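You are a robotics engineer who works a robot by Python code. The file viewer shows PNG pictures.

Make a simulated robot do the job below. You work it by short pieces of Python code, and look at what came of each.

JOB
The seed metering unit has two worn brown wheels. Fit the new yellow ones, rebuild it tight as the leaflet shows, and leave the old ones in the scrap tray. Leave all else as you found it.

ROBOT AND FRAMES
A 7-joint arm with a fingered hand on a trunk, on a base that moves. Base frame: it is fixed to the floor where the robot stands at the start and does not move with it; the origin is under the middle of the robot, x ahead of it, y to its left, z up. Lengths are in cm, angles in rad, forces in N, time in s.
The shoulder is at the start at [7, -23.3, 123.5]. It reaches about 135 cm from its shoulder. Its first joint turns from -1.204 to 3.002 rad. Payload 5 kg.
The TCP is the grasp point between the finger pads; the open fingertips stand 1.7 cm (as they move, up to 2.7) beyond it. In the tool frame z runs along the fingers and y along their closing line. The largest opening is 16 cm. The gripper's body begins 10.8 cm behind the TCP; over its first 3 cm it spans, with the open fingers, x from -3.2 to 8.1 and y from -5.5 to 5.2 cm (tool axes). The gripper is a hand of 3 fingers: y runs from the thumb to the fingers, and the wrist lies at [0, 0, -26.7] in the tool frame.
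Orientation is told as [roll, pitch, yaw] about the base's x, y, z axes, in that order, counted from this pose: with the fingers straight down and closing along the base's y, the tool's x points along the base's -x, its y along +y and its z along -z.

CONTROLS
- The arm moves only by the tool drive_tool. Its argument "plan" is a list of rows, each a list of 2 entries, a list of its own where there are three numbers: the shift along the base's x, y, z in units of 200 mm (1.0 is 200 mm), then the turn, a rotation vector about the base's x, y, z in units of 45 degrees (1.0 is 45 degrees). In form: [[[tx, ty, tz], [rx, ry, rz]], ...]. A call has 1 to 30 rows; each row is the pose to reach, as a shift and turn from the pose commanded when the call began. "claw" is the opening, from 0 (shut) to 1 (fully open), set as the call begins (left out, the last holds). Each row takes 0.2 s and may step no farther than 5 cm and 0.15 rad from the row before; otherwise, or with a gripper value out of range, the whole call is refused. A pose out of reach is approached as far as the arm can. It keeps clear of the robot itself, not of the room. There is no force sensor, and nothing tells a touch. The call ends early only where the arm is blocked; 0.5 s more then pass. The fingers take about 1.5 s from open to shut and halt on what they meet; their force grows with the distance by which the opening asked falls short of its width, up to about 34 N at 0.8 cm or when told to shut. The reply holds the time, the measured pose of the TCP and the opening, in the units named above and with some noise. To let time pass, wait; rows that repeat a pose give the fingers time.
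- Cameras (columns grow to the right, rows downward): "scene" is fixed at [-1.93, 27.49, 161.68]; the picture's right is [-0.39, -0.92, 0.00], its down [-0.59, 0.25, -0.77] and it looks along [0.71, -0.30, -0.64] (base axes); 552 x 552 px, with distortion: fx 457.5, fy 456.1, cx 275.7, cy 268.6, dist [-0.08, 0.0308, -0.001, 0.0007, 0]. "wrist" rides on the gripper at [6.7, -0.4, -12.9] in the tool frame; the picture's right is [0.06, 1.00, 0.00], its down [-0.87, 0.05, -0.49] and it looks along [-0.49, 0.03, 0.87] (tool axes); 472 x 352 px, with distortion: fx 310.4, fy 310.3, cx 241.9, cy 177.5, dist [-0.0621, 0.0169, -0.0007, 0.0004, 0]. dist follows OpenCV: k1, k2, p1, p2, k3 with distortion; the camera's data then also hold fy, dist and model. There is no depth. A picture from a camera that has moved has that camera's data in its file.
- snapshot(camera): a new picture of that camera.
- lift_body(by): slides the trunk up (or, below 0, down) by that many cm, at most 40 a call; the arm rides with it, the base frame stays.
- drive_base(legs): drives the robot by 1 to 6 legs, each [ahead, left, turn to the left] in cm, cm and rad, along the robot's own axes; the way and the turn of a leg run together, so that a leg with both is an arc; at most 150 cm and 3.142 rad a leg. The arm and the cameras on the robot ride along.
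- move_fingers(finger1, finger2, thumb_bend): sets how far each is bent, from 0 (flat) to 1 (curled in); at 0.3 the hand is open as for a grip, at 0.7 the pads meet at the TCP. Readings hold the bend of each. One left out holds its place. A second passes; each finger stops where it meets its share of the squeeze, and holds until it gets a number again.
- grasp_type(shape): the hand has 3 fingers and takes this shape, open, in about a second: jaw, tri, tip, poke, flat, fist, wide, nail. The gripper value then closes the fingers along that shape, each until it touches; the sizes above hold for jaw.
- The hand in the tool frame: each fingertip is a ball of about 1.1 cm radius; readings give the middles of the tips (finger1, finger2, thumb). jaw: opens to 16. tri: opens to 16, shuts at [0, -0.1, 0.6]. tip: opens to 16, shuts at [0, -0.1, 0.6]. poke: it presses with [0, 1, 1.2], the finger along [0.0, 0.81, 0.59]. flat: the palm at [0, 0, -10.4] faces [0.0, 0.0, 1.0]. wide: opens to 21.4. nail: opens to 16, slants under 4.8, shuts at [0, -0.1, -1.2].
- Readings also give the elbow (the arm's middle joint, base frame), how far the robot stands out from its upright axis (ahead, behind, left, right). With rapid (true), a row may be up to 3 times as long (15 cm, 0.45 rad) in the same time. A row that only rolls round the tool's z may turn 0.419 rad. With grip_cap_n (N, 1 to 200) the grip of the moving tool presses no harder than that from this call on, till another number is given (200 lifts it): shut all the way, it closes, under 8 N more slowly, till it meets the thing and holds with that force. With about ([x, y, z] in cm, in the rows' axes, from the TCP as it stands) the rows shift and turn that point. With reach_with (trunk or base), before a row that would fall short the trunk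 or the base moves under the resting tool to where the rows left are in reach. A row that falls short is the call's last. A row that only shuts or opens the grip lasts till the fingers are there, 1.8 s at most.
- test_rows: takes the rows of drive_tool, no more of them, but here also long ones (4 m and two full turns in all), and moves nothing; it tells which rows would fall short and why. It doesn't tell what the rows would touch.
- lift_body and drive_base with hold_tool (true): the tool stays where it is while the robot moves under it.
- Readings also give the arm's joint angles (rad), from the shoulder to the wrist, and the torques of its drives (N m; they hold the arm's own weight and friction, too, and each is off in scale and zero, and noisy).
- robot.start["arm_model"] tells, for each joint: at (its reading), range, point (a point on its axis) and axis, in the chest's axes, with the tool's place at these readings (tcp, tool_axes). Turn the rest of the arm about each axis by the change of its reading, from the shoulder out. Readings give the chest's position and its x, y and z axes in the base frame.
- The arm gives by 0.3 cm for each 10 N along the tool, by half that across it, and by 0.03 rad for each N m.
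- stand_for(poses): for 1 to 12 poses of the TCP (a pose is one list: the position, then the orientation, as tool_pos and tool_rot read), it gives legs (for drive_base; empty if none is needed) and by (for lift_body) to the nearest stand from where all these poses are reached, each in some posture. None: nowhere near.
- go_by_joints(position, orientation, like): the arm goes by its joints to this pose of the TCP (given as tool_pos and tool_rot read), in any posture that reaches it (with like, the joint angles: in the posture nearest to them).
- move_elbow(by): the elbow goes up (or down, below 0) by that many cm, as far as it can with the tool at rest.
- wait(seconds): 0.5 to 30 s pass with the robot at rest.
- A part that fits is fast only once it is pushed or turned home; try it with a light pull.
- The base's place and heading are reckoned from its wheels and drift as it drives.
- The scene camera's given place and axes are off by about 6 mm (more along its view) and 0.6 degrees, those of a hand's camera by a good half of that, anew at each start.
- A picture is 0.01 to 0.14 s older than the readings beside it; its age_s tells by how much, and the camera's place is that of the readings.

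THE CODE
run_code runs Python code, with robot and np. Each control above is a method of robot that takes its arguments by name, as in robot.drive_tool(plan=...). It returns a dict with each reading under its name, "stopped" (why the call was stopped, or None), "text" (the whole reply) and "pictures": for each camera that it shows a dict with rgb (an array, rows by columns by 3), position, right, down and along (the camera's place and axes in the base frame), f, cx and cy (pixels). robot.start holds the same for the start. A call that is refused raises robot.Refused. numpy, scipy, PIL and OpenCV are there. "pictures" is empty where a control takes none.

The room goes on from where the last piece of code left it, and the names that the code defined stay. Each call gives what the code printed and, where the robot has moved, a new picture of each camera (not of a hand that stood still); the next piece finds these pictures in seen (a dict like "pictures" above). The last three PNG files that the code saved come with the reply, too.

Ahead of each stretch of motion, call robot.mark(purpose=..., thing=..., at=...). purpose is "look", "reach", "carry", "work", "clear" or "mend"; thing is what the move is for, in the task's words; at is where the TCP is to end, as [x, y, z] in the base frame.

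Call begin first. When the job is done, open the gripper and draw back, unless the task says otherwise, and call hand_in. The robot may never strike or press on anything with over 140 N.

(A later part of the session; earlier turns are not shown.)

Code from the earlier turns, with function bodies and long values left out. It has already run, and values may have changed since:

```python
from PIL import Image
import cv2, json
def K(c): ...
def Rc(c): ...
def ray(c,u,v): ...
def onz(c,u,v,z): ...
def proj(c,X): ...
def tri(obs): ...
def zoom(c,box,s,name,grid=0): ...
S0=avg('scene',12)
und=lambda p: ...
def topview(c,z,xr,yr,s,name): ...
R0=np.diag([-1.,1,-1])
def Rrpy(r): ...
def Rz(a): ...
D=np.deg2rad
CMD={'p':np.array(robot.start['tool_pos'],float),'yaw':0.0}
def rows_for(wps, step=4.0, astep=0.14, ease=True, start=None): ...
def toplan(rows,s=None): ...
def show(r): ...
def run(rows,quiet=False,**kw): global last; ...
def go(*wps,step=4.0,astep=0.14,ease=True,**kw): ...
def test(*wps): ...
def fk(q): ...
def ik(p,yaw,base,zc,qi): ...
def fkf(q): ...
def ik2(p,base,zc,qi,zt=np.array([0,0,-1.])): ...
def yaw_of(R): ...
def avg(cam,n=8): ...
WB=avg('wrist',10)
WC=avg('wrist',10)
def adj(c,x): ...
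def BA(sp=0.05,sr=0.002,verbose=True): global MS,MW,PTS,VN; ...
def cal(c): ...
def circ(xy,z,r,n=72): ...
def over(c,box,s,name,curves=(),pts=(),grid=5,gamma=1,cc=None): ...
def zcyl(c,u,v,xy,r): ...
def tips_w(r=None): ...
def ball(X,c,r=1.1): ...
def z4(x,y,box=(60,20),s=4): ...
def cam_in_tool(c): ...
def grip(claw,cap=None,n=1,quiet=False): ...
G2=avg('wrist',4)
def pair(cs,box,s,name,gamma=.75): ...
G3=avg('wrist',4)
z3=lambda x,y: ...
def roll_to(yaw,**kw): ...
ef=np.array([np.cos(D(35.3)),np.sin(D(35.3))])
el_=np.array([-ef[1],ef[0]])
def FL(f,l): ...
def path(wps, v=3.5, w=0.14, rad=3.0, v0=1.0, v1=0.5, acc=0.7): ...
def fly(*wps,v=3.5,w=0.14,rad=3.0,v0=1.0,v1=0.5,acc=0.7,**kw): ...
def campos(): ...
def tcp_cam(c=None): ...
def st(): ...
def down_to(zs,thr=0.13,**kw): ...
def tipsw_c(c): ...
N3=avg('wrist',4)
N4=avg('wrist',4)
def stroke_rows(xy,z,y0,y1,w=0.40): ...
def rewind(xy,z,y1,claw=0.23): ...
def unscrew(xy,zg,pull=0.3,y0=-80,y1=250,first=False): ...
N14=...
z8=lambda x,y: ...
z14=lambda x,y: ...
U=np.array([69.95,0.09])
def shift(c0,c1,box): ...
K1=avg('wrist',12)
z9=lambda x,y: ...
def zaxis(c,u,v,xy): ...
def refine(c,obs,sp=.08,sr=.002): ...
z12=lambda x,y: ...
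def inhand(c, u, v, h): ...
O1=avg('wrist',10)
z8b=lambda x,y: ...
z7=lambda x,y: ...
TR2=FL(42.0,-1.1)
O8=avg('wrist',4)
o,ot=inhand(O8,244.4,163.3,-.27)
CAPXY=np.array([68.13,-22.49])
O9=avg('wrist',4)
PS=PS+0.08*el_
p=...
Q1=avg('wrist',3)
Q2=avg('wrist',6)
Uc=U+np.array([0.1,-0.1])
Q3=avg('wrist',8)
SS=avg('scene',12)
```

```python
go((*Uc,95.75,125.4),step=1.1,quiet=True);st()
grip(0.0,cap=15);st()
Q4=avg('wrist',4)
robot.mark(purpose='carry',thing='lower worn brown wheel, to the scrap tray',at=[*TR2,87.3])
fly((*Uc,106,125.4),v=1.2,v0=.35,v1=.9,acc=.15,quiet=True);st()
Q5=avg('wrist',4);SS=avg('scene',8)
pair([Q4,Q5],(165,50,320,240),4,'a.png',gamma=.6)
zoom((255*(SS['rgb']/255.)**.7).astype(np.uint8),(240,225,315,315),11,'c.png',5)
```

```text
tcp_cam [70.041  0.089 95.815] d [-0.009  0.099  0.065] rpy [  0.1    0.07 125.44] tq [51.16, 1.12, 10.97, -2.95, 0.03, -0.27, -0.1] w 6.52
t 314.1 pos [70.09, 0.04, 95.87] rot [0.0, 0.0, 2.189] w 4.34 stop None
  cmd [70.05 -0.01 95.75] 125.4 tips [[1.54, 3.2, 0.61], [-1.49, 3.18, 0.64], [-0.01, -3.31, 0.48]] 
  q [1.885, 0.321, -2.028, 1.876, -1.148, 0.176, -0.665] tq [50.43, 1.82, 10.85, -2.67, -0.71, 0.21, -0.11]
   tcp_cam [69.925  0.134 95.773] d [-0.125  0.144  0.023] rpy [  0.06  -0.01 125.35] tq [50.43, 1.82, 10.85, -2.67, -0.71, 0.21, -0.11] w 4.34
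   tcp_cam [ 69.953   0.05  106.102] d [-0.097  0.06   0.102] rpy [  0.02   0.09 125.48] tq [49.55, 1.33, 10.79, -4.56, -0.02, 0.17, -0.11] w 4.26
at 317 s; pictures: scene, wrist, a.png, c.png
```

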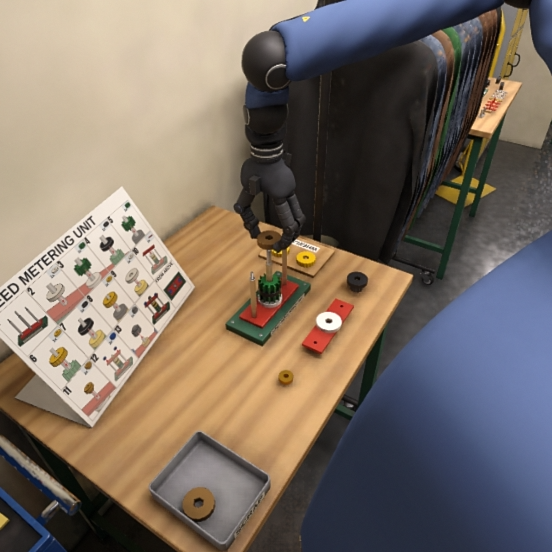

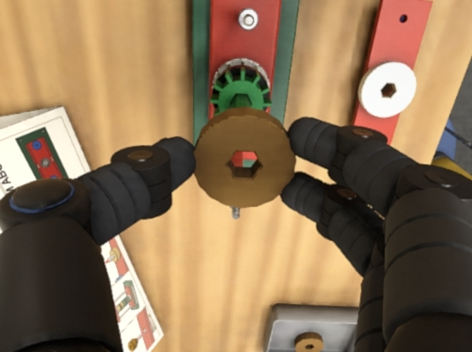

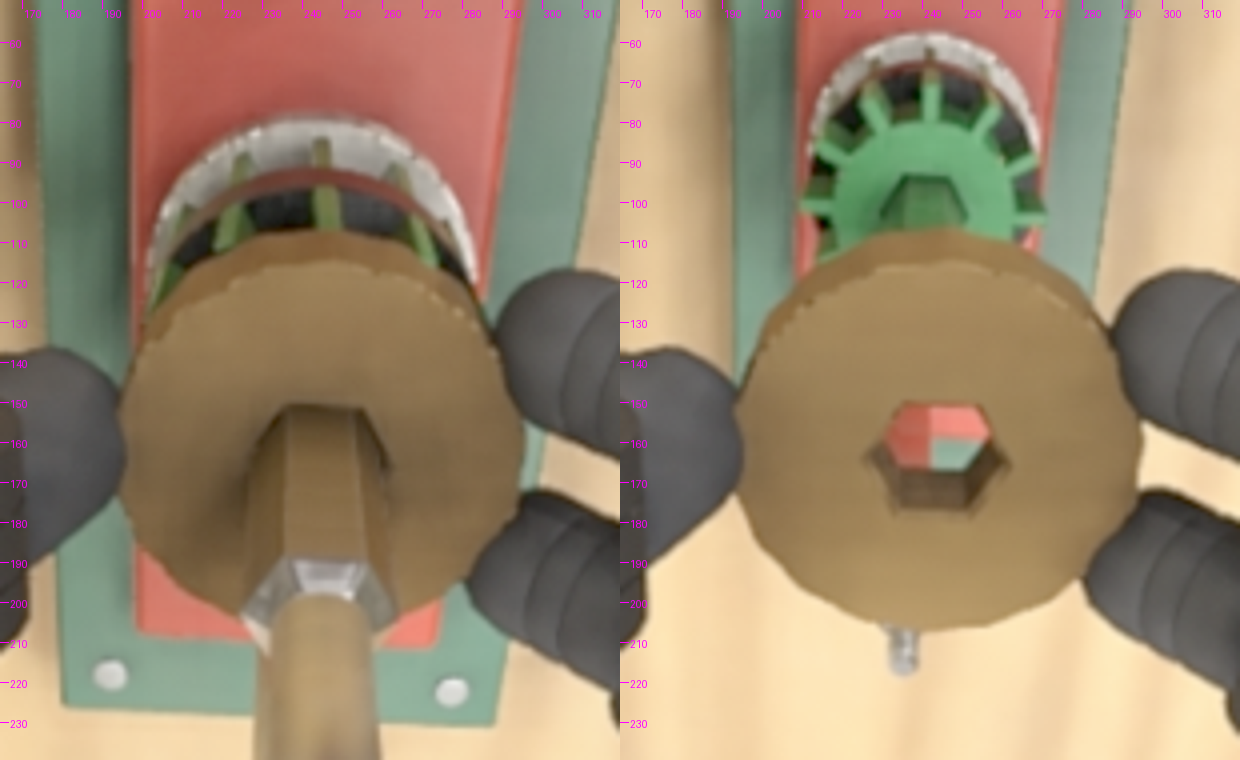

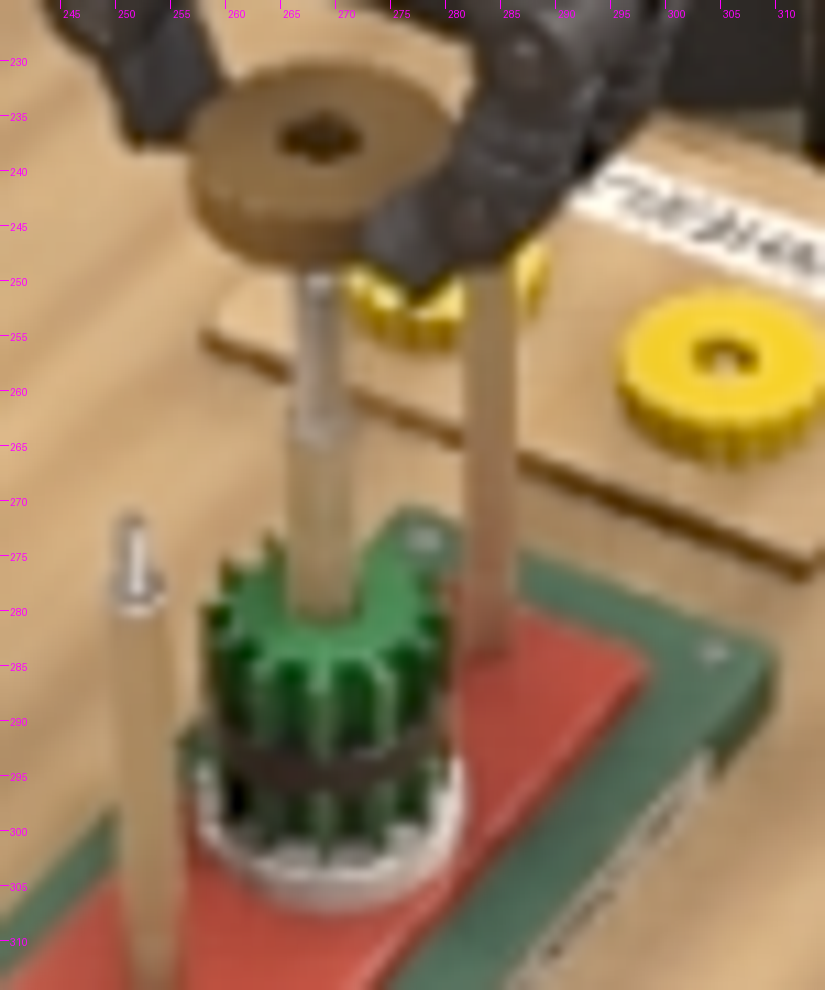

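```python
fly((*FL(52,-27),106,125),(*TR2,98,125),(*TR2,87.3,125),rad=6,v=4,acc=.5);st()
robot.mark(purpose='clear',thing='lower worn brown wheel',at=[*TR2,92])
run([np.r_[TR2,87.3,CMD['yaw']]]*4,claw=0.41,quiet=True);st()
def hexfit(c,xy,z,R=0.93,name=None,cc=None,s=120,ext=1.6,search=.45,use=None):
    # rectify to the plane z and fit a hexagon to the bore's upper edge
    cc=cc or cal(c);n=int(2*ext*s);g=(np.arange(n)-n/2+.5)/s
    X,Y=np.meshgrid(xy[0]+g,xy[1]-g);p=proj(cc,np.c_[X.ravel(),Y.ravel(),np.full(n*n,z)]).reshape(n,n,2).astype(np.float32)
    im=cv2.remap(c['rgb'],p[...,0],p[...,1],cv2.INTER_CUBIC);f=cv2.GaussianBlur(im.astype(np.float32),(0,0),2)
    from scipy.ndimage import map_coordinates
    t=np.linspace(.12,.88,9)
    def pts(x):
        a=x[2]+np.arange(7)*np.pi/3;V=np.c_[np.cos(a),np.sin(a)]*x[3]
        Pp=(V[:-1,None]*(1-t)[None,:,None]+V[1:,None]*t[None,:,None]).reshape(-1,2)+x[:2]
        N=np.repeat(np.c_[np.cos(a[:-1]+np.pi/6),np.sin(a[:-1]+np.pi/6)],len(t),0);return Pp,N,V+x[:2]
    def samp(Q): return np.stack([map_coordinates(f[...,k],[n/2-.5-Q[:,1]*s,n/2-.5+Q[:,0]*s],order=1) for k in range(3)],1)
    def cost(x):
        Pp,N,_=pts(x);d=np.linalg.norm(samp(Pp+N*.05)-samp(Pp-N*.05),axis=1);return -np.mean(np.sqrt(d+1))+30*(x[3]-R)**2
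    from scipy.optimize import minimize
    cand=sorted((cost(np.array([dx,dy,a,R])),dx,dy,a) for dx in np.arange(-search,search+.01,.1) for dy in np.arange(-search,search+.01,.1) for a in D(np.arange(0,60,10)))
    b=min((minimize(cost,[*k[1:],R],method='Nelder-Mead',options=dict(xatol=1e-3,fatol=1e-4,initial_simplex=np.array([*k[1:],R])+np.vstack([np.zeros(4),np.eye(4)*.05]))) for k in cand[:3]),key=lambda r:r.fun)
    x=b.x;V=pts(x)[2];im=(255*(im/255.)**.7).astype(np.uint8)
    cv2.polylines(im,[np.c_[n/2+V[:,0]*s,n/2-V[:,1]*s].astype(np.int32)],True,(255,0,255),1)
    return np.array(xy[:2])+x[:2],np.rad2deg(x[2])%60,x[3],im
ims=[]
for nm,c,k in (('G2',G2,'y1'),('N3',N3,'y1'),('B',WB,'y1'),('G3',G3,'y2'),('N14',N14,'y2'),('N4',N4,'y2')):
    xy,a,r_,im=hexfit(c,PTS[k][:2],87.33);print(nm,k,xy,round(a,1),round(r_,2));ims.append(im)
Image.fromarray(np.vstack([np.hstack(ims[:3]),np.hstack(ims[3:])])).save('a.png')
```

```text
t 321.6 pos [35.08, 23.39, 87.37] rot [0.004, -0.003, 2.18] w 4.26 stop None
  cmd [34.913 23.372 87.3  ] 125.0 tips [[1.51, 3.17, 0.57], [-1.56, 3.11, 0.57], [0.0, -3.35, 0.55]] 
  q [1.751, -0.257, -1.939, 2.126, -1.126, -0.061, 0.155] tq [38.23, 4.41, 10.12, 0.68, 0.22, 0.18, -0.1]
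   tcp_cam [34.833 23.451 87.473] d [-0.08   0.078  0.173] rpy [  0.26  -0.25 124.97] tq [38.23, 4.41, 10.12, 0.68, 0.22, 0.18, -0.1] w 4.26
   tcp_cam [34.838 23.455 87.513] d [-0.076  0.083  0.213] rpy [  0.23  -0.25 124.96] tq [38.36, 4.33, 10.83, -0.18, -0.04, -0.07, -0.1] w 6.48
G2 y1 [ 81.767 -14.753] 35.8 0.87
N3 y1 [ 81.777 -14.936] 38.6 0.84
B y1 [ 81.703 -14.935] 32.9 0.86
G3 y2 [ 88.199 -10.165] 36.8 0.86
N14 y2 [ 88.291 -10.367] 35.0 0.85
N4 y2 [ 88.271 -10.233] 35.8 0.85
at 323 s; pictures: scene, wrist, a.png
```

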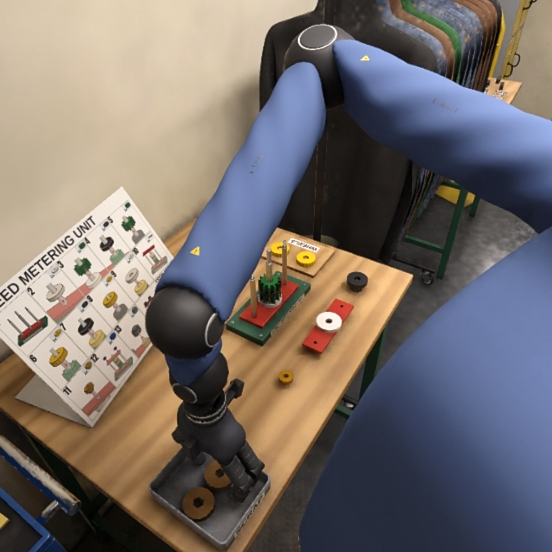

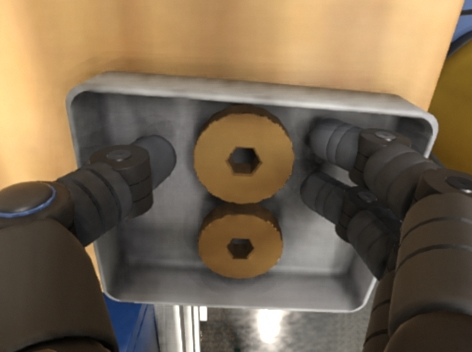

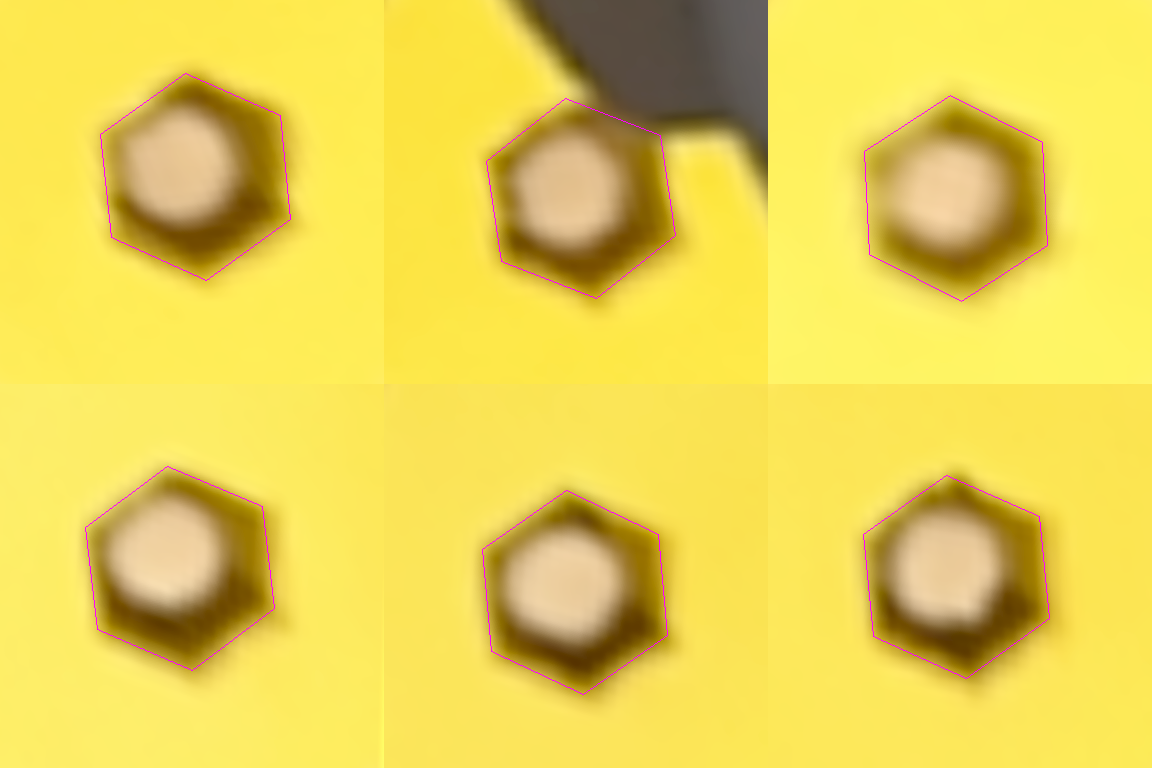

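```python
def az(c,u,v):
    o,d=ray(cal(c),u,v);return o[:2],d[:2]/np.linalg.norm(d[:2])
(o1,d1),(o2,d2)=az(S0,319,150),az(WC,330,300);t=np.linalg.solve(np.c_[d1,-d2],o2-o1);X=o1+t[0]*d1;print('rack pole',X,X@ef,X@el_)
Y1=PTS['y1'][:2].copy();Y2=PTS['y2'][:2].copy()
Yc=Y1+np.array([.08,-.1])
test((*TR2,98,125),(*FL(46,-30),106,100),(*Yc,106,65.6),(*Yc,88,65.6))
robot.mark(purpose='reach',thing='first new yellow wheel',at=[*Y1,87.95])
fly((*TR2,98,125),(*FL(46,-30),106.5,105),(*Yc,106.5,68),(*Yc,91,65.6),rad=6,v=4.2,claw=0.39);st()
E1=avg('wrist',8);SS=avg('scene',8)
xy,a,r_,im=hexfit(E1,Y1,87.33);print(xy,a,r_);Image.fromarray(im).save('b.png')
over(E1,(110,30,380,260),4,'a.png',[circ(Y1,87.33,2.6),circ(Y1,85.9,2.6)],grid=10,gamma=.8)
```

```text
rack pole [ 94.304 -23.894] 63.15766312713317 -73.9954844186472
every row is in reach
fingertips at the last pose, as now bent (base frame): [[77.3, -14.6, 87.4], [78.5, -11.8, 87.4], [85.9, -16.8, 87.5]]
t 329.2 pos [81.72, -14.93, 90.89] rot [0.001, -0.002, 1.147] w 6.26 stop None
  cmd [ 81.816 -14.98   91.   ] 65.6 tips [[1.54, 4.23, 0.62], [-1.51, 4.21, 0.58], [0.04, -4.25, 0.48]] 
  q [1.808, 0.48, -2.087, 1.641, -1.15, 0.176, -0.002] tq [54.07, -0.02, 11.41, -1.78, 0.13, 0.0, 0.01]
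   tcp_cam [ 81.866 -14.767  90.838] d [ 0.051  0.214 -0.162] rpy [ 0.01 -0.14 65.61] tq [54.07, -0.02, 11.41, -1.78, 0.13, 0.0, 0.01] w 6.26
[ 81.806 -14.833] 35.88488640640168 0.8575441771413712
at 329 s; pictures: scene, wrist, b.png, a.png
```

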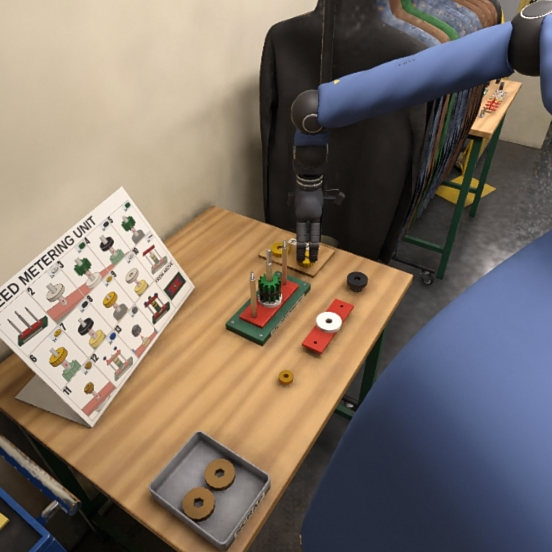

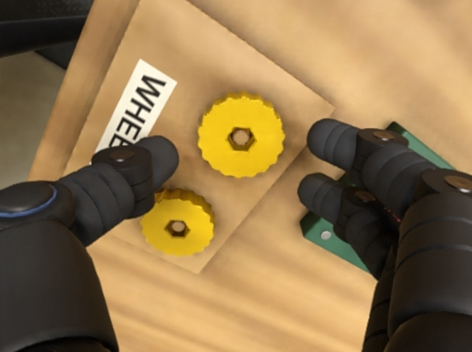

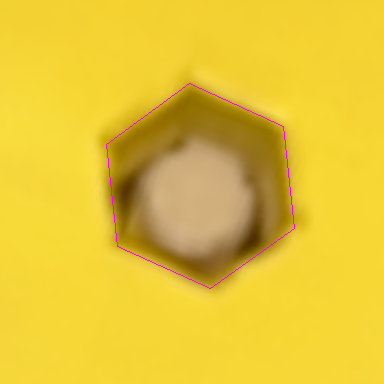

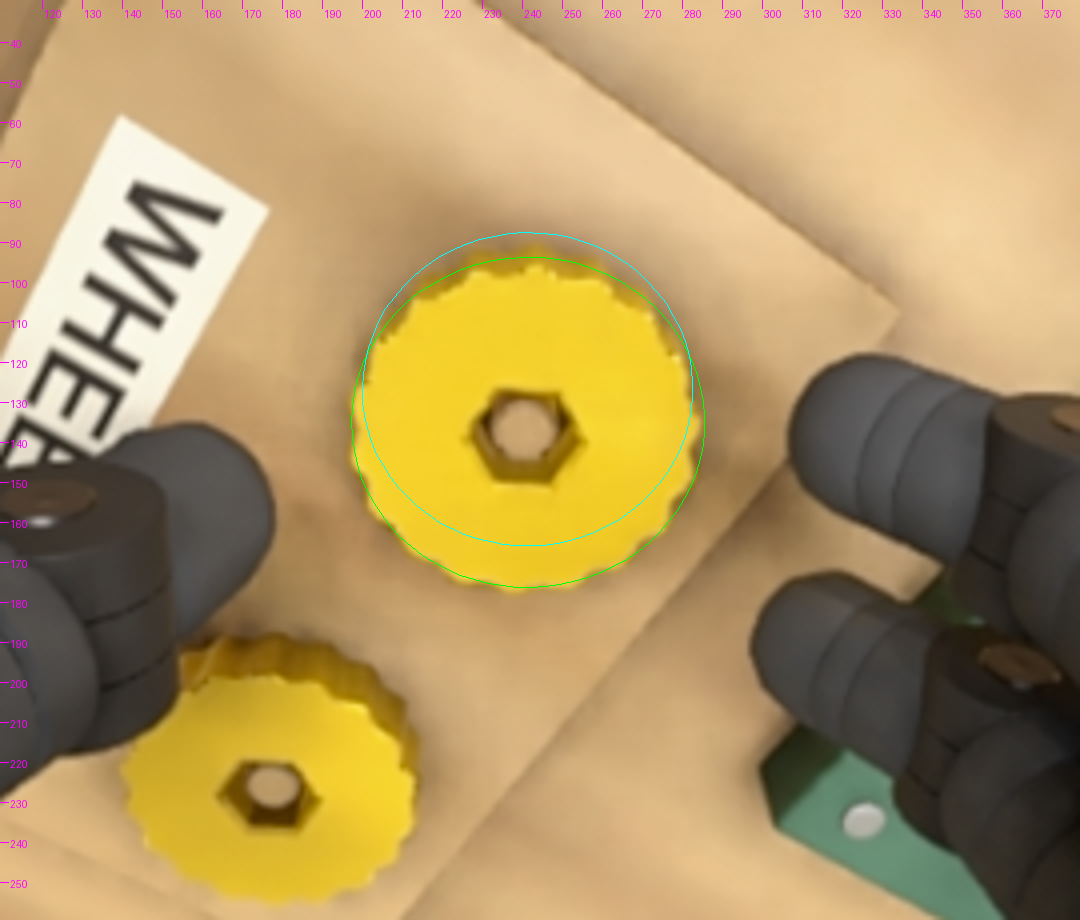

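```python
Yc=Yc+np.array([.07,-.1])
go((*Yc,88.0,65.6),step=1.0,quiet=True);st()
E2=avg('wrist',3)
grip(0.0,cap=14);st()
E3=avg('wrist',3)
robot.mark(purpose='carry',thing='first new yellow wheel, onto the shaft',at=[*U,96.2])
go((*Yc,90.4,65.6),step=.5,ease=False);st()
E4=avg('wrist',4);SS=avg('scene',8)
pair([E2,E3,E4],(165,80,330,240),4,'a.png',gamma=.9)
zoom((255*(SS['rgb']/255.)**.7).astype(np.uint8),(260,222,340,285),13,'c.png',5)
```

```text
tcp_cam [ 81.854 -14.921  87.982] d [-0.032  0.159 -0.018] rpy [ 0.03 -0.26 65.61] tq [55.07, -0.85, 11.64, -2.08, 0.13, -0.02, -0.08] w 6.26
t 332.0 pos [81.93, -15.1, 88.01] rot [0.001, -0.002, 1.147] w 4.41 stop None
  cmd [ 81.886 -15.08   88.   ] 65.6 tips [[1.46, 3.28, 0.57], [-1.5, 3.32, 0.6], [0.03, -3.31, 0.6]] 
  q [1.778, 0.473, -2.11, 1.623, -1.115, 0.155, -0.007] tq [53.98, -0.52, 11.25, -2.38, 0.05, 0.03, -0.29]
   tcp_cam [ 81.861 -14.911  88.003] d [-0.024  0.169  0.003] rpy [ 0.   -0.27 65.61] tq [53.98, -0.52, 11.25, -2.38, 0.05, 0.03, -0.29] w 4.41
t 333.5 pos [81.88, -15.1, 90.37] rot [0.001, -0.004, 1.147] w 4.33 stop None
  cmd [ 81.886 -15.08   90.4  ] 65.6 tips [[1.46, 3.28, 0.57], [-1.5, 3.32, 0.6], [0.03, -3.31, 0.6]] 
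  q [1.805, 0.48, -2.096, 1.637, -1.14, 0.173, -0.002] tq [54.11, -1.75, 11.65, -2.56, -0.04, 0.14, -0.2]
   tcp_cam [ 81.793 -14.926  90.413] d [-0.093  0.155  0.013] rpy [-0.01 -0.26 65.61] tq [54.11, -1.75, 11.65, -2.56, -0.04, 0.14, -0.2] w 4.33
at 334 s; pictures: scene, wrist, a.png, c.png
```

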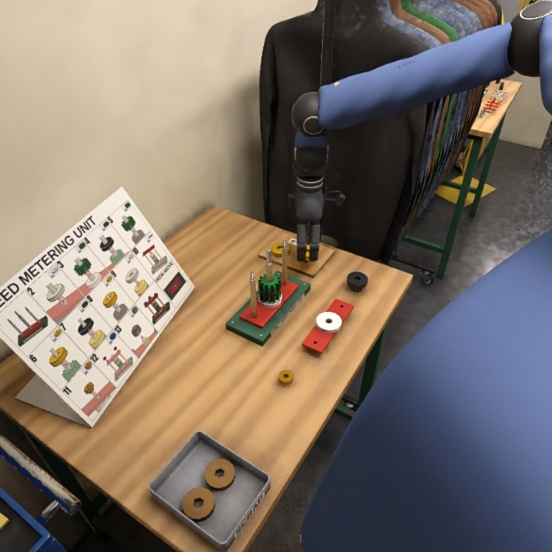

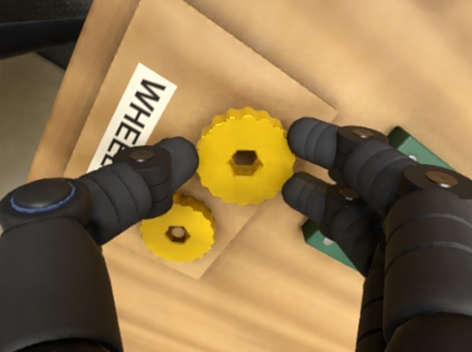

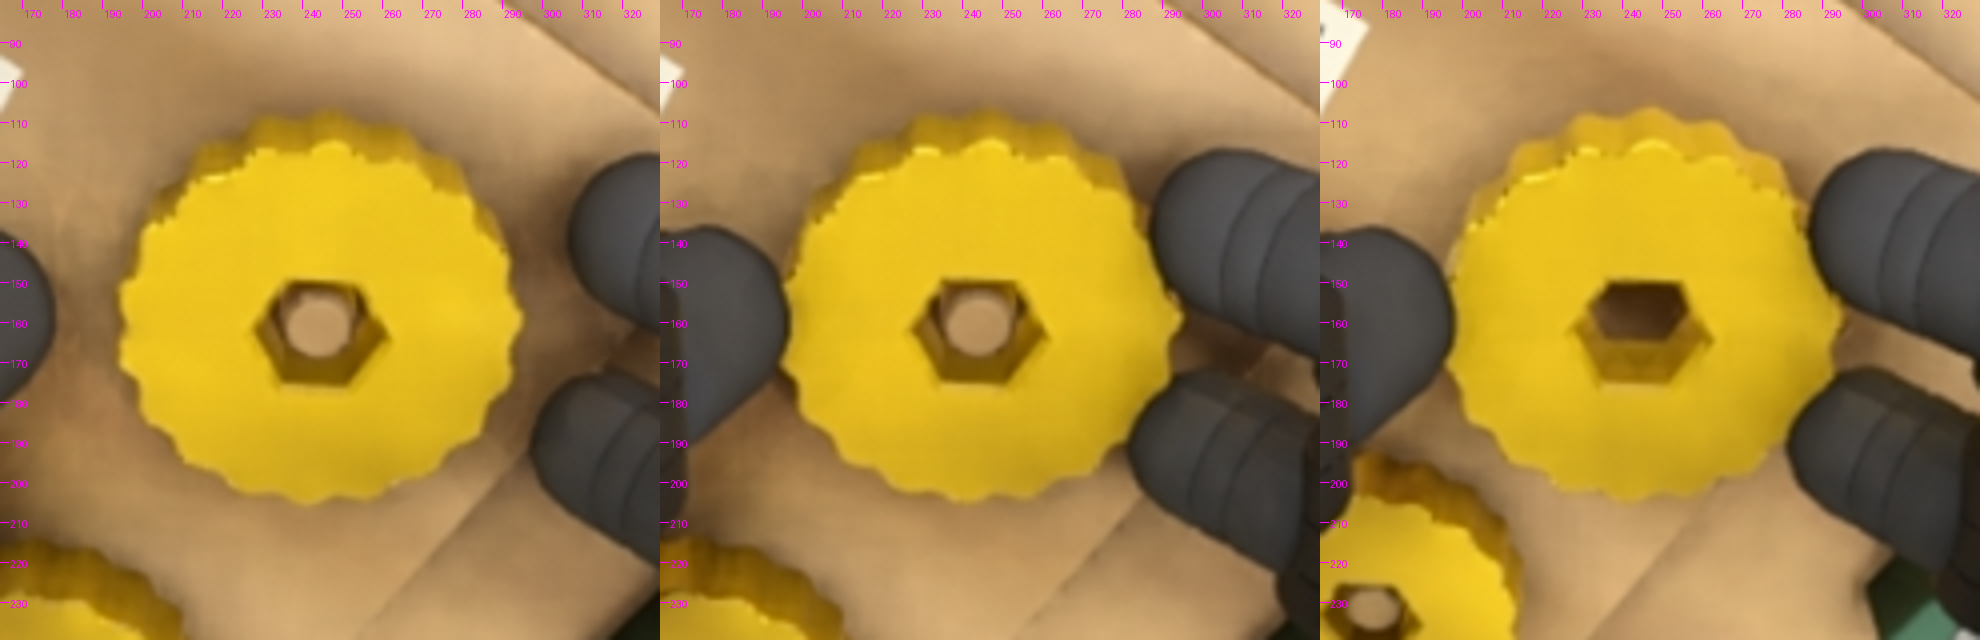

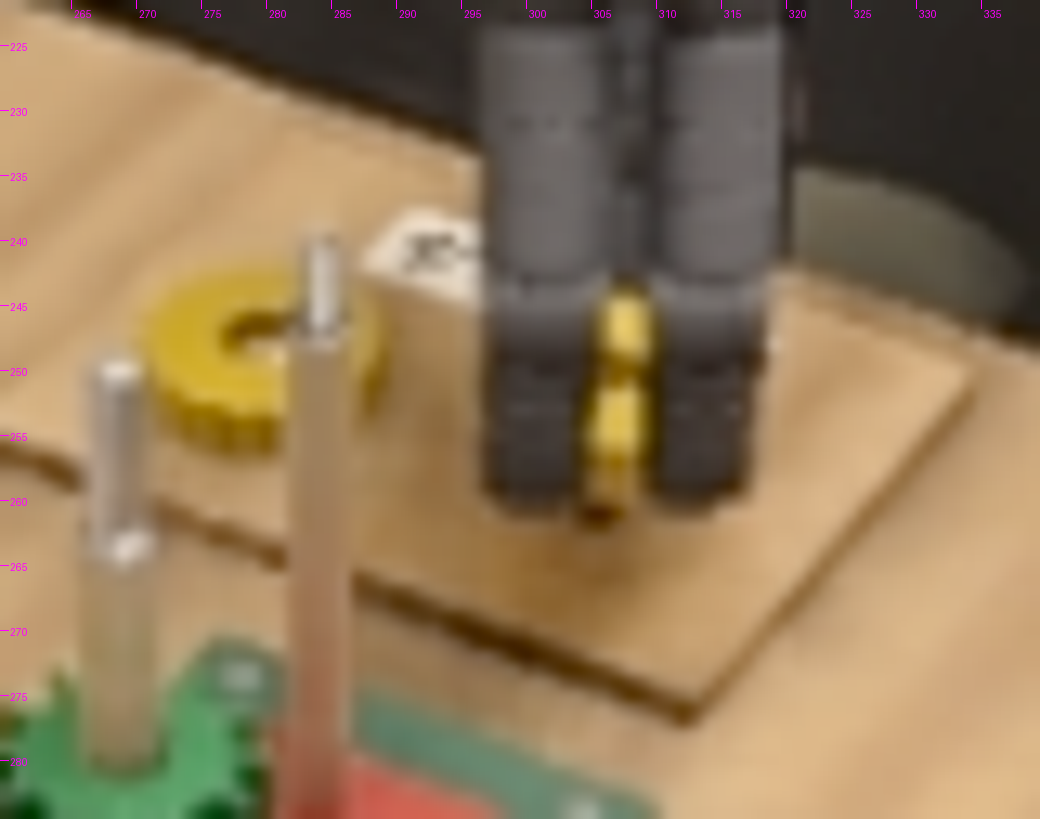

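```python
p,R=tcp_cam(E4);xy,a,r_,im=hexfit(E4,p[:2],p[2]-.7,R=.87);ot=R.T@np.r_[xy-p[:2],0];ya=np.rad2deg(yaw_of(R));print(ot,a,ya,r_)
HEX=35.6
yi=ya+60+(HEX-a);print('insertion yaw',yi)
o=(Rz(D(yi))@R0@ot)[:2]
Uc=U-o+np.array([.1,-.12]);print(Uc)
fly((*Yc,107.3,85),(*Uc,107.3,yi),(*Uc,105.4,yi),rad=4);st()
E5=avg('wrist',8);SS=avg('scene',10)
pair([Q5,E5],(180,0,310,230),5,'a.png',gamma=.8)
over(SS,(240,222,315,297),13,'c.png',[np.array([[*U,100],[*U,108]])],gamma=.7)
```

```text
[-0.067  0.213  0.   ] 35.05393115719944 65.61281382564925 0.8528500391169094
insertion yaw 126.15888266844982
[70.262  0.041]
t 337.1 pos [70.23, 0.16, 105.43] rot [0.001, 0.001, 2.203] w 4.29 stop None
  cmd [ 70.262   0.041 105.4  ] 126.2 tips [[1.53, 3.17, 0.55], [-1.5, 3.32, 0.6], [0.03, -3.31, 0.6]] 
  q [2.032, 0.326, -2.014, 1.894, -1.164, 0.319, -0.667] tq [49.33, 1.2, 10.23, -4.2, 0.17, -0.09, -0.12]
   tcp_cam [ 70.031   0.184 105.466] d [-0.231  0.143  0.066] rpy [ -0.1   -0.03 126.34] tq [49.33, 1.2, 10.23, -4.2, 0.17, -0.09, -0.12] w 4.29
at 337 s; pictures: scene, wrist, a.png, c.png
```

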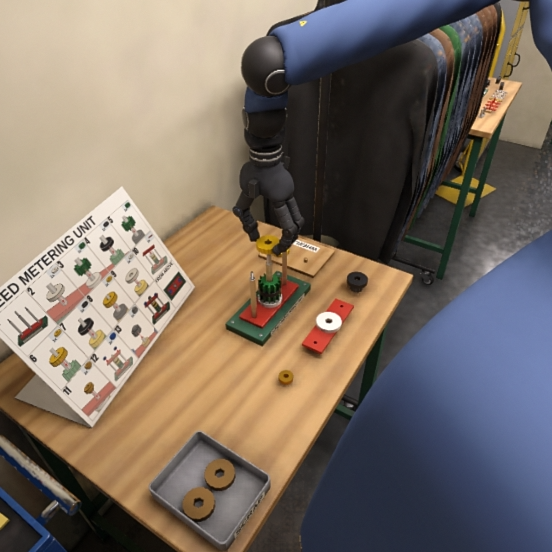

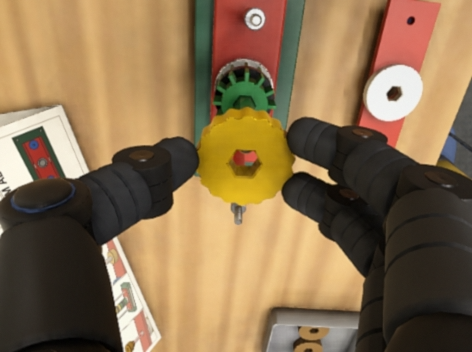

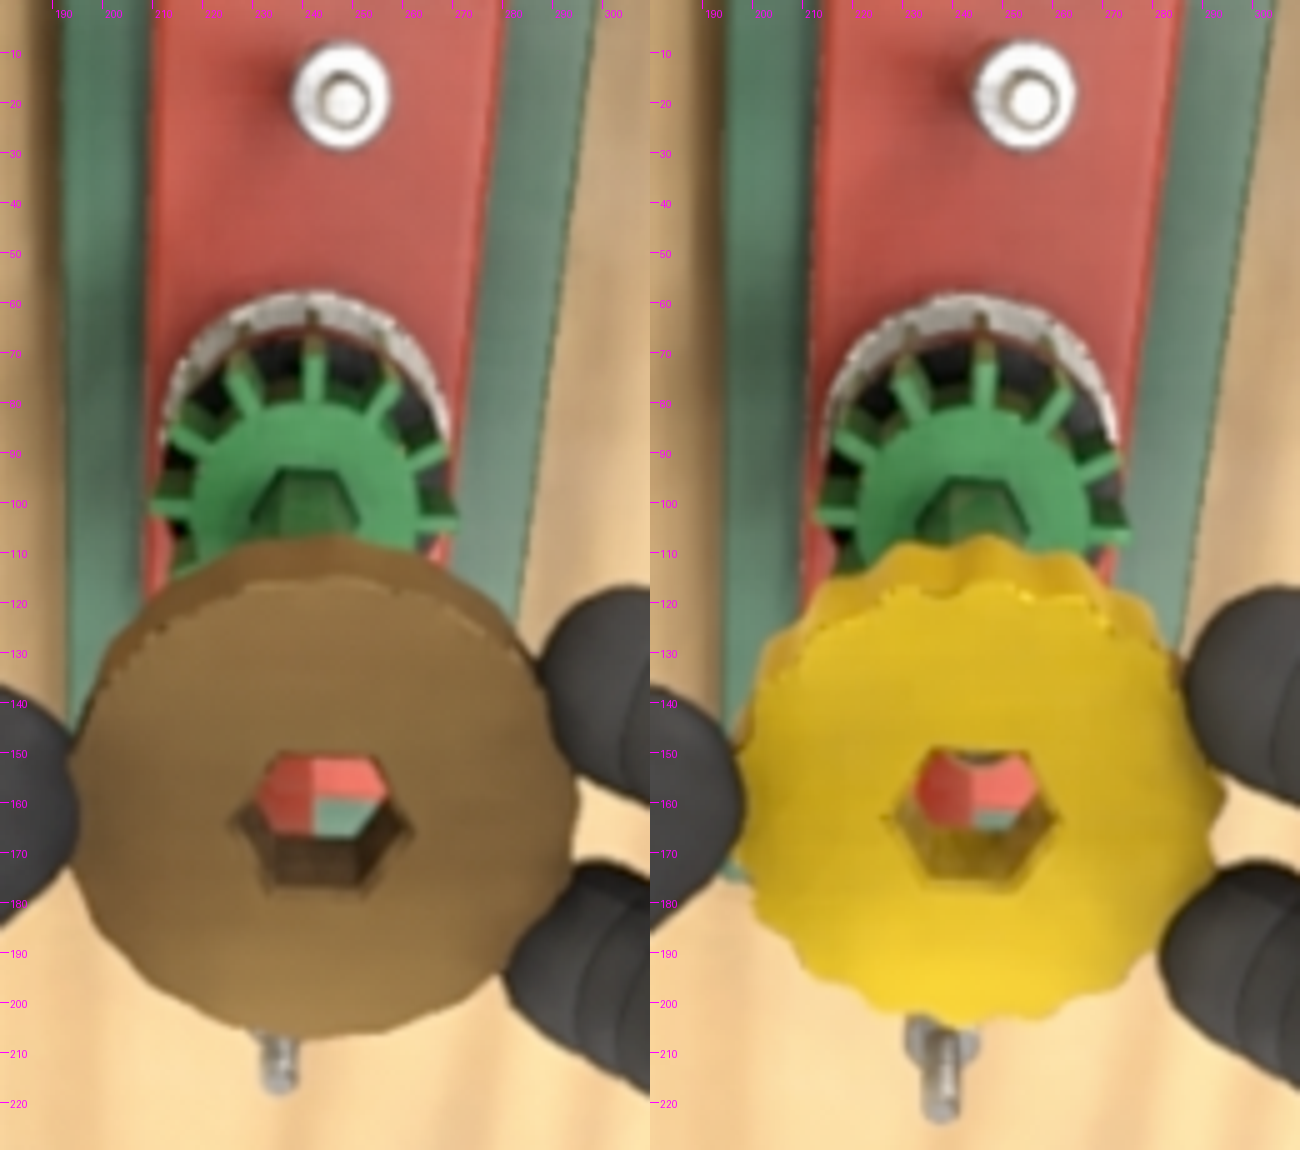

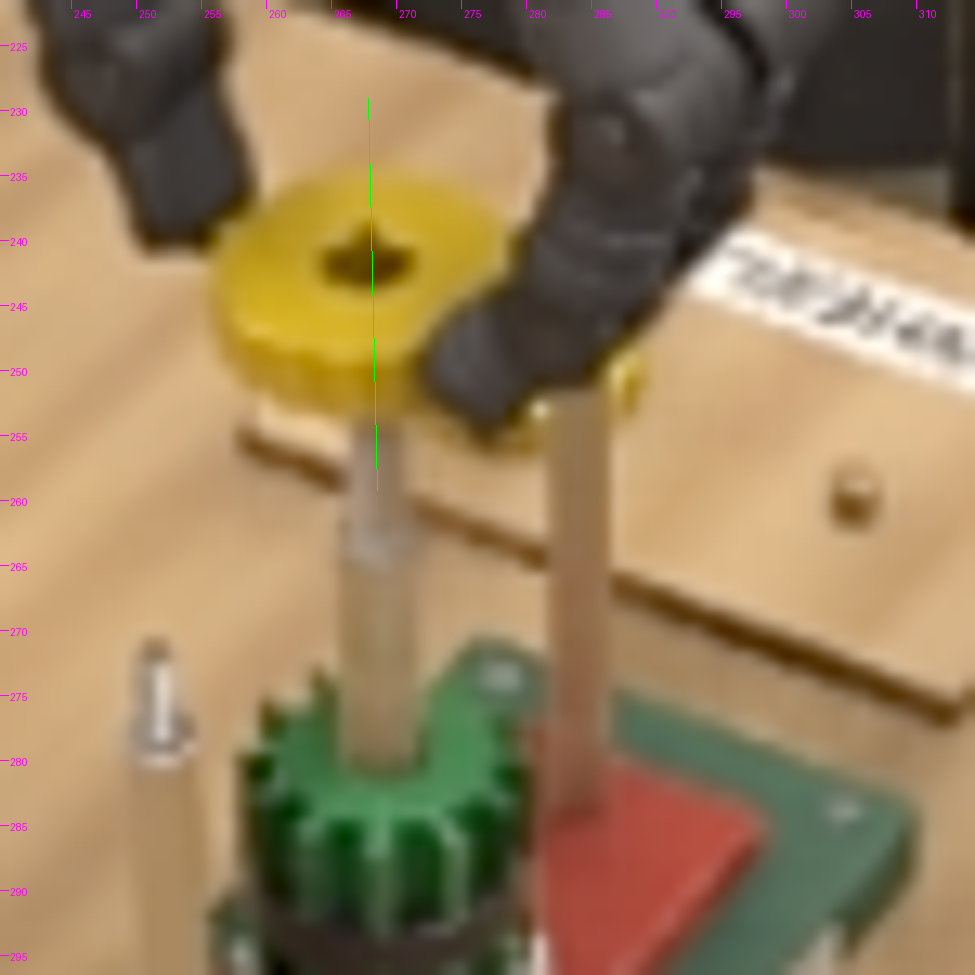

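```python
def blob(c,X,r=7,cc=None):
    # centre of the bright stud top near the projection of X
    cc=cc or cal(c);u,v=proj(cc,X)[0];g=c['rgb'].astype(float).min(2)
    best=None
    yy,xx=np.mgrid[0:g.shape[0],0:g.shape[1]]
    return u,v
def stud_top(c,box=(232,2,275,40)):
    # right stud: fit the dark chamfer ring around its bright top
    from scipy.ndimage import map_coordinates
    from scipy.optimize import minimize
    g=c['rgb'].astype(float).min(2);cc=cal(c);X=np.r_[NRp,101.4];u,v=proj(cc,X)[0];r=np.linalg.norm(proj(cc,X+[.23,0,0])[0]-[u,v])
    t=np.linspace(0,2*np.pi,24,endpoint=False)
    def f(x):
        s=lambda k:map_coordinates(g,[x[1]+k*x[2]*np.sin(t),x[0]+k*x[2]*np.cos(t)],order=1)
        return -(s(.75)-s(1.2)).mean()+.5*(x[2]-r)**2
    k=min((f([u+a,v+b,r]),a,b) for a in np.arange(-5,5.1,.5) for b in np.arange(-5,5.1,.5))
    return minimize(f,[u+k[1],v+k[2],r],method='Nelder-Mead').x
NRp=PTS['nutR'][:2].copy()
for c in (K1,O1,Q3,Q5,E5): s=stud_top(c);print(s,onz(cal(c),*s[:2],101.4)[:2]-NRp)
def cam_fix(c):
    s=stud_top(c);cc=cal(c);e=onz(cc,*s[:2],101.4)[:2]-NRp;cc['position']=cc['position']-np.r_[e,0];return cc
cc=cam_fix(E5);p=tcp_cam(E5)[0]
xy,a,r_,im=hexfit(E5,U,CMD['p'][2]-.7,R=.87,cc=cc);print('bore - shaft',xy-U,a)
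Uc=Uc-(xy-U)
go((*Uc,101.6,yi),step=.8);st()
E6=avg('wrist',8)
cc=cam_fix(E6)
over(E6,(190,110,300,220),8,'a.png',[circ(U,102.64,.33),circ(U,100.9,.5)],cc=cc,grid=10,gamma=.8)
```

```text
[251.508  20.746   4.577] [-0.066 -0.096]
[254.261  23.352   5.161] [-0.053 -0.112]
[255.183  24.411   5.881] [-0.19  -0.096]
[248.486  19.948   3.87 ] [-0.077 -0.01 ]
[255.745  19.745   4.094] [-0.171 -0.059]
bore - shaft [0.027 0.113] 38.383412197532444
t 338.8 pos [70.25, -0.08, 101.59] rot [-0.001, 0.001, 2.203] w 4.29 stop None
  cmd [ 70.234  -0.072 101.6  ] 126.2 tips [[1.53, 3.17, 0.55], [-1.5, 3.32, 0.6], [0.03, -3.31, 0.6]] 
  q [1.99, 0.321, -2.042, 1.895, -1.134, 0.269, -0.663] tq [49.63, 1.39, 11.82, -4.62, 0.04, -0.22, -0.01]
   tcp_cam [ 70.018  -0.032 101.499] d [-0.216  0.04  -0.101] rpy [ -0.03  -0.05 126.23] tq [49.63, 1.39, 11.82, -4.62, 0.04, -0.22, -0.01] w 4.29
at 339 s; pictures: scene, wrist, a.png
```

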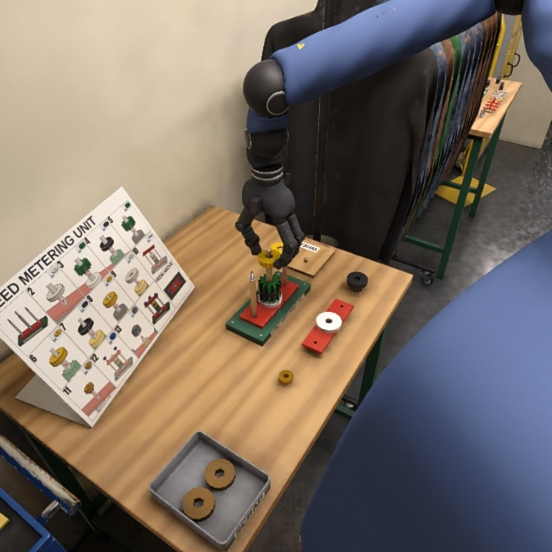

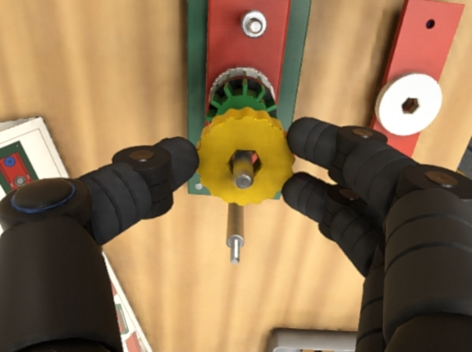

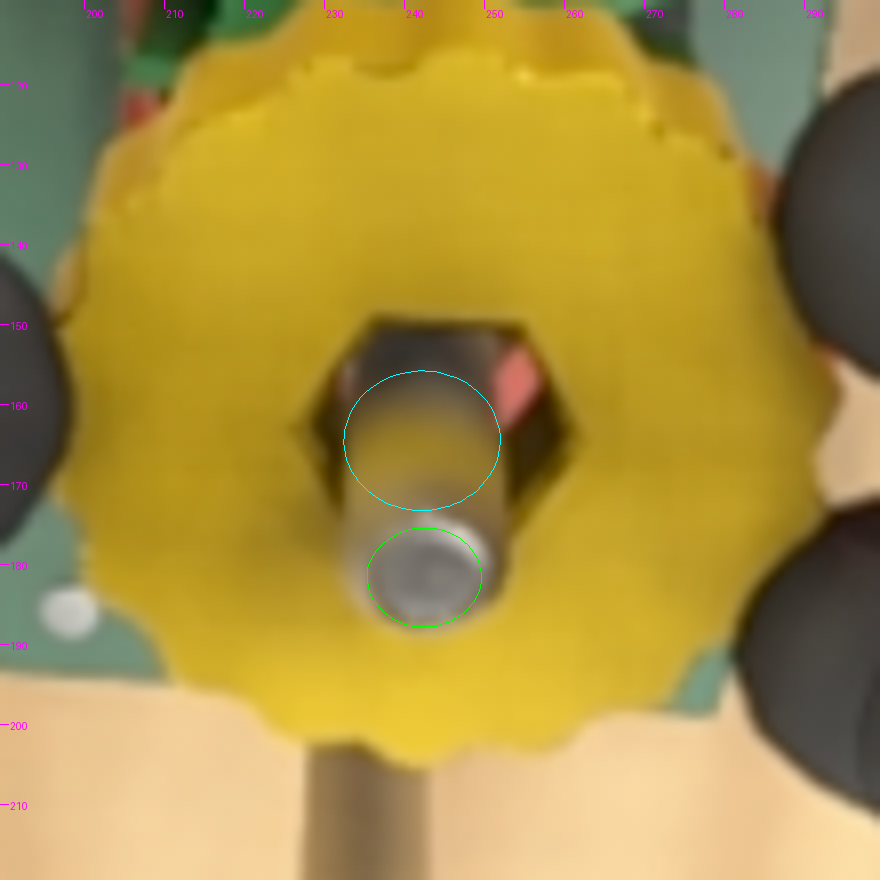

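```python
Uc=Uc+0.09*ef+0.04*el_
def slide(xy,zs,yaw,thr=.25):
    for z in zs:
        z0=CMD['p'][2];n=max(1,int(np.ceil(abs(z-z0)/.3)))
        run([np.r_[xy,z0+(z-z0)*k/n,D(yaw)] for k in range(1,n+1)]+[np.r_[xy,z,D(yaw)]],quiet=True);print(z,end='');p=st()
        if p[2]-z>thr: return False
    return True
ok=slide(Uc,[100.6,99.8],yi)
E7=avg('wrist',4);print(ok)
pair([E6,E7],(190,100,300,220),7,'a.png',gamma=.8)
```

```text
100.6   tcp_cam [ 70.2     0.206 100.613] d [-0.085  0.193  0.013] rpy [ -0.02  -0.01 126.13] tq [50.93, 2.33, 11.16, -3.23, 0.29, -0.75, -0.1] w 4.31
99.8   tcp_cam [70.262  0.055 99.814] d [-0.023  0.042  0.014] rpy [ -0.2   -0.12 126.2 ] tq [50.79, 1.82, 10.94, -3.87, -0.03, -0.76, -0.07] w 4.25
True
at 341 s; pictures: scene, wrist, a.png
```

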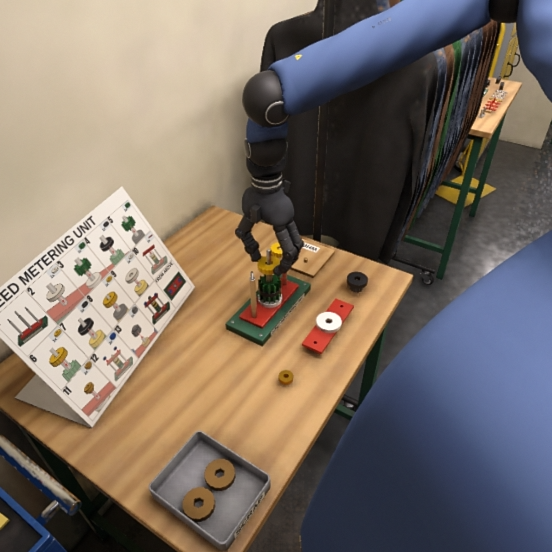

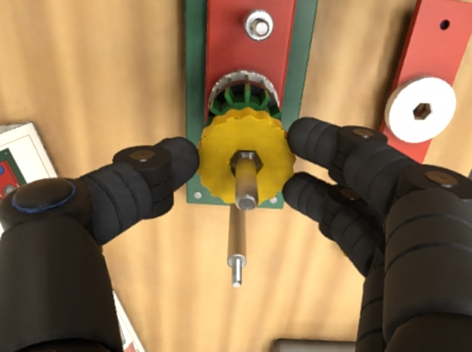

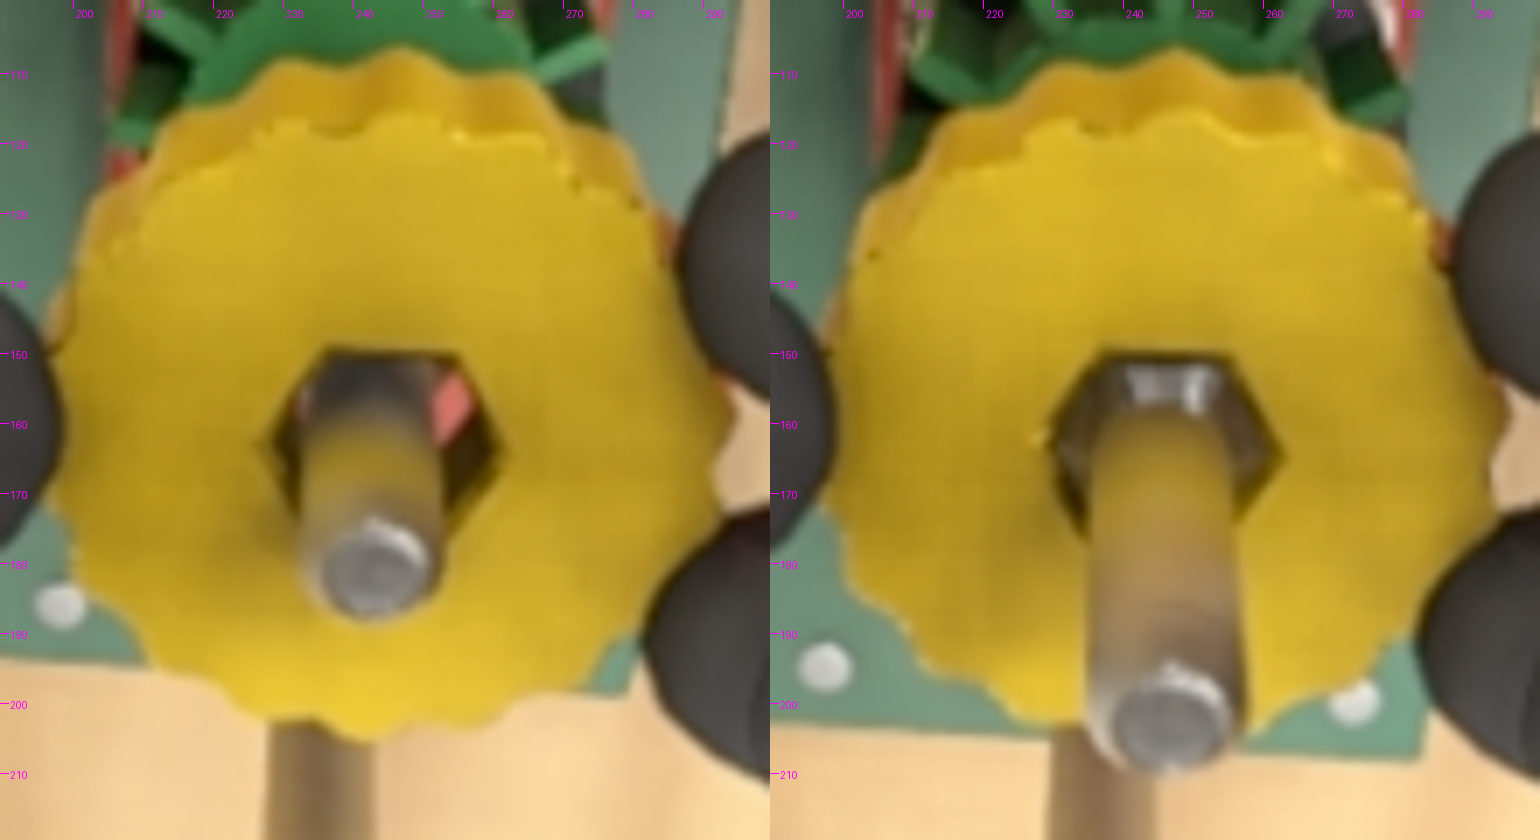

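```python
Uc=Uc-0.06*ef
go((*Uc,96.7,yi),step=.6,ease=False,quiet=True);st()
ok=slide(Uc,[96.3,96.1,95.9],yi,thr=.2)
E8=avg('wrist',4);SS=avg('scene',10)
pair([Q4,E8],(180,70,310,230),5,'a.png',gamma=.8)
over(SS,(245,245,305,315),13,'c.png',[circ(U,95.5,2.6),circ(U,94.2,2.6)],gamma=.7)
```

```text
tcp_cam [70.042 -0.    96.633] d [-0.194  0.021 -0.067] rpy [ -0.08  -0.02 126.21] tq [48.9, 1.43, 10.51, -1.82, -0.08, 0.48, -0.03] w 4.29
96.3   tcp_cam [70.036  0.129 96.261] d [-0.2    0.15  -0.039] rpy [ -0.15  -0.08 126.09] tq [49.0, 1.13, 9.44, -1.45, -0.19, 0.73, -0.02] w 4.32
96.1   tcp_cam [70.141  0.136 96.225] d [-0.094  0.158  0.125] rpy [ -0.16  -0.12 126.11] tq [49.19, 0.97, 10.49, -2.82, 0.26, 0.24, -0.18] w 4.32
95.9   tcp_cam [70.135  0.107 96.199] d [-0.101  0.129  0.299] rpy [ -0.21  -0.16 126.14] tq [46.19, 0.67, 9.53, -2.54, 0.13, 0.1, -0.06] w 4.32
at 344 s; pictures: scene, wrist, a.png, c.png
```

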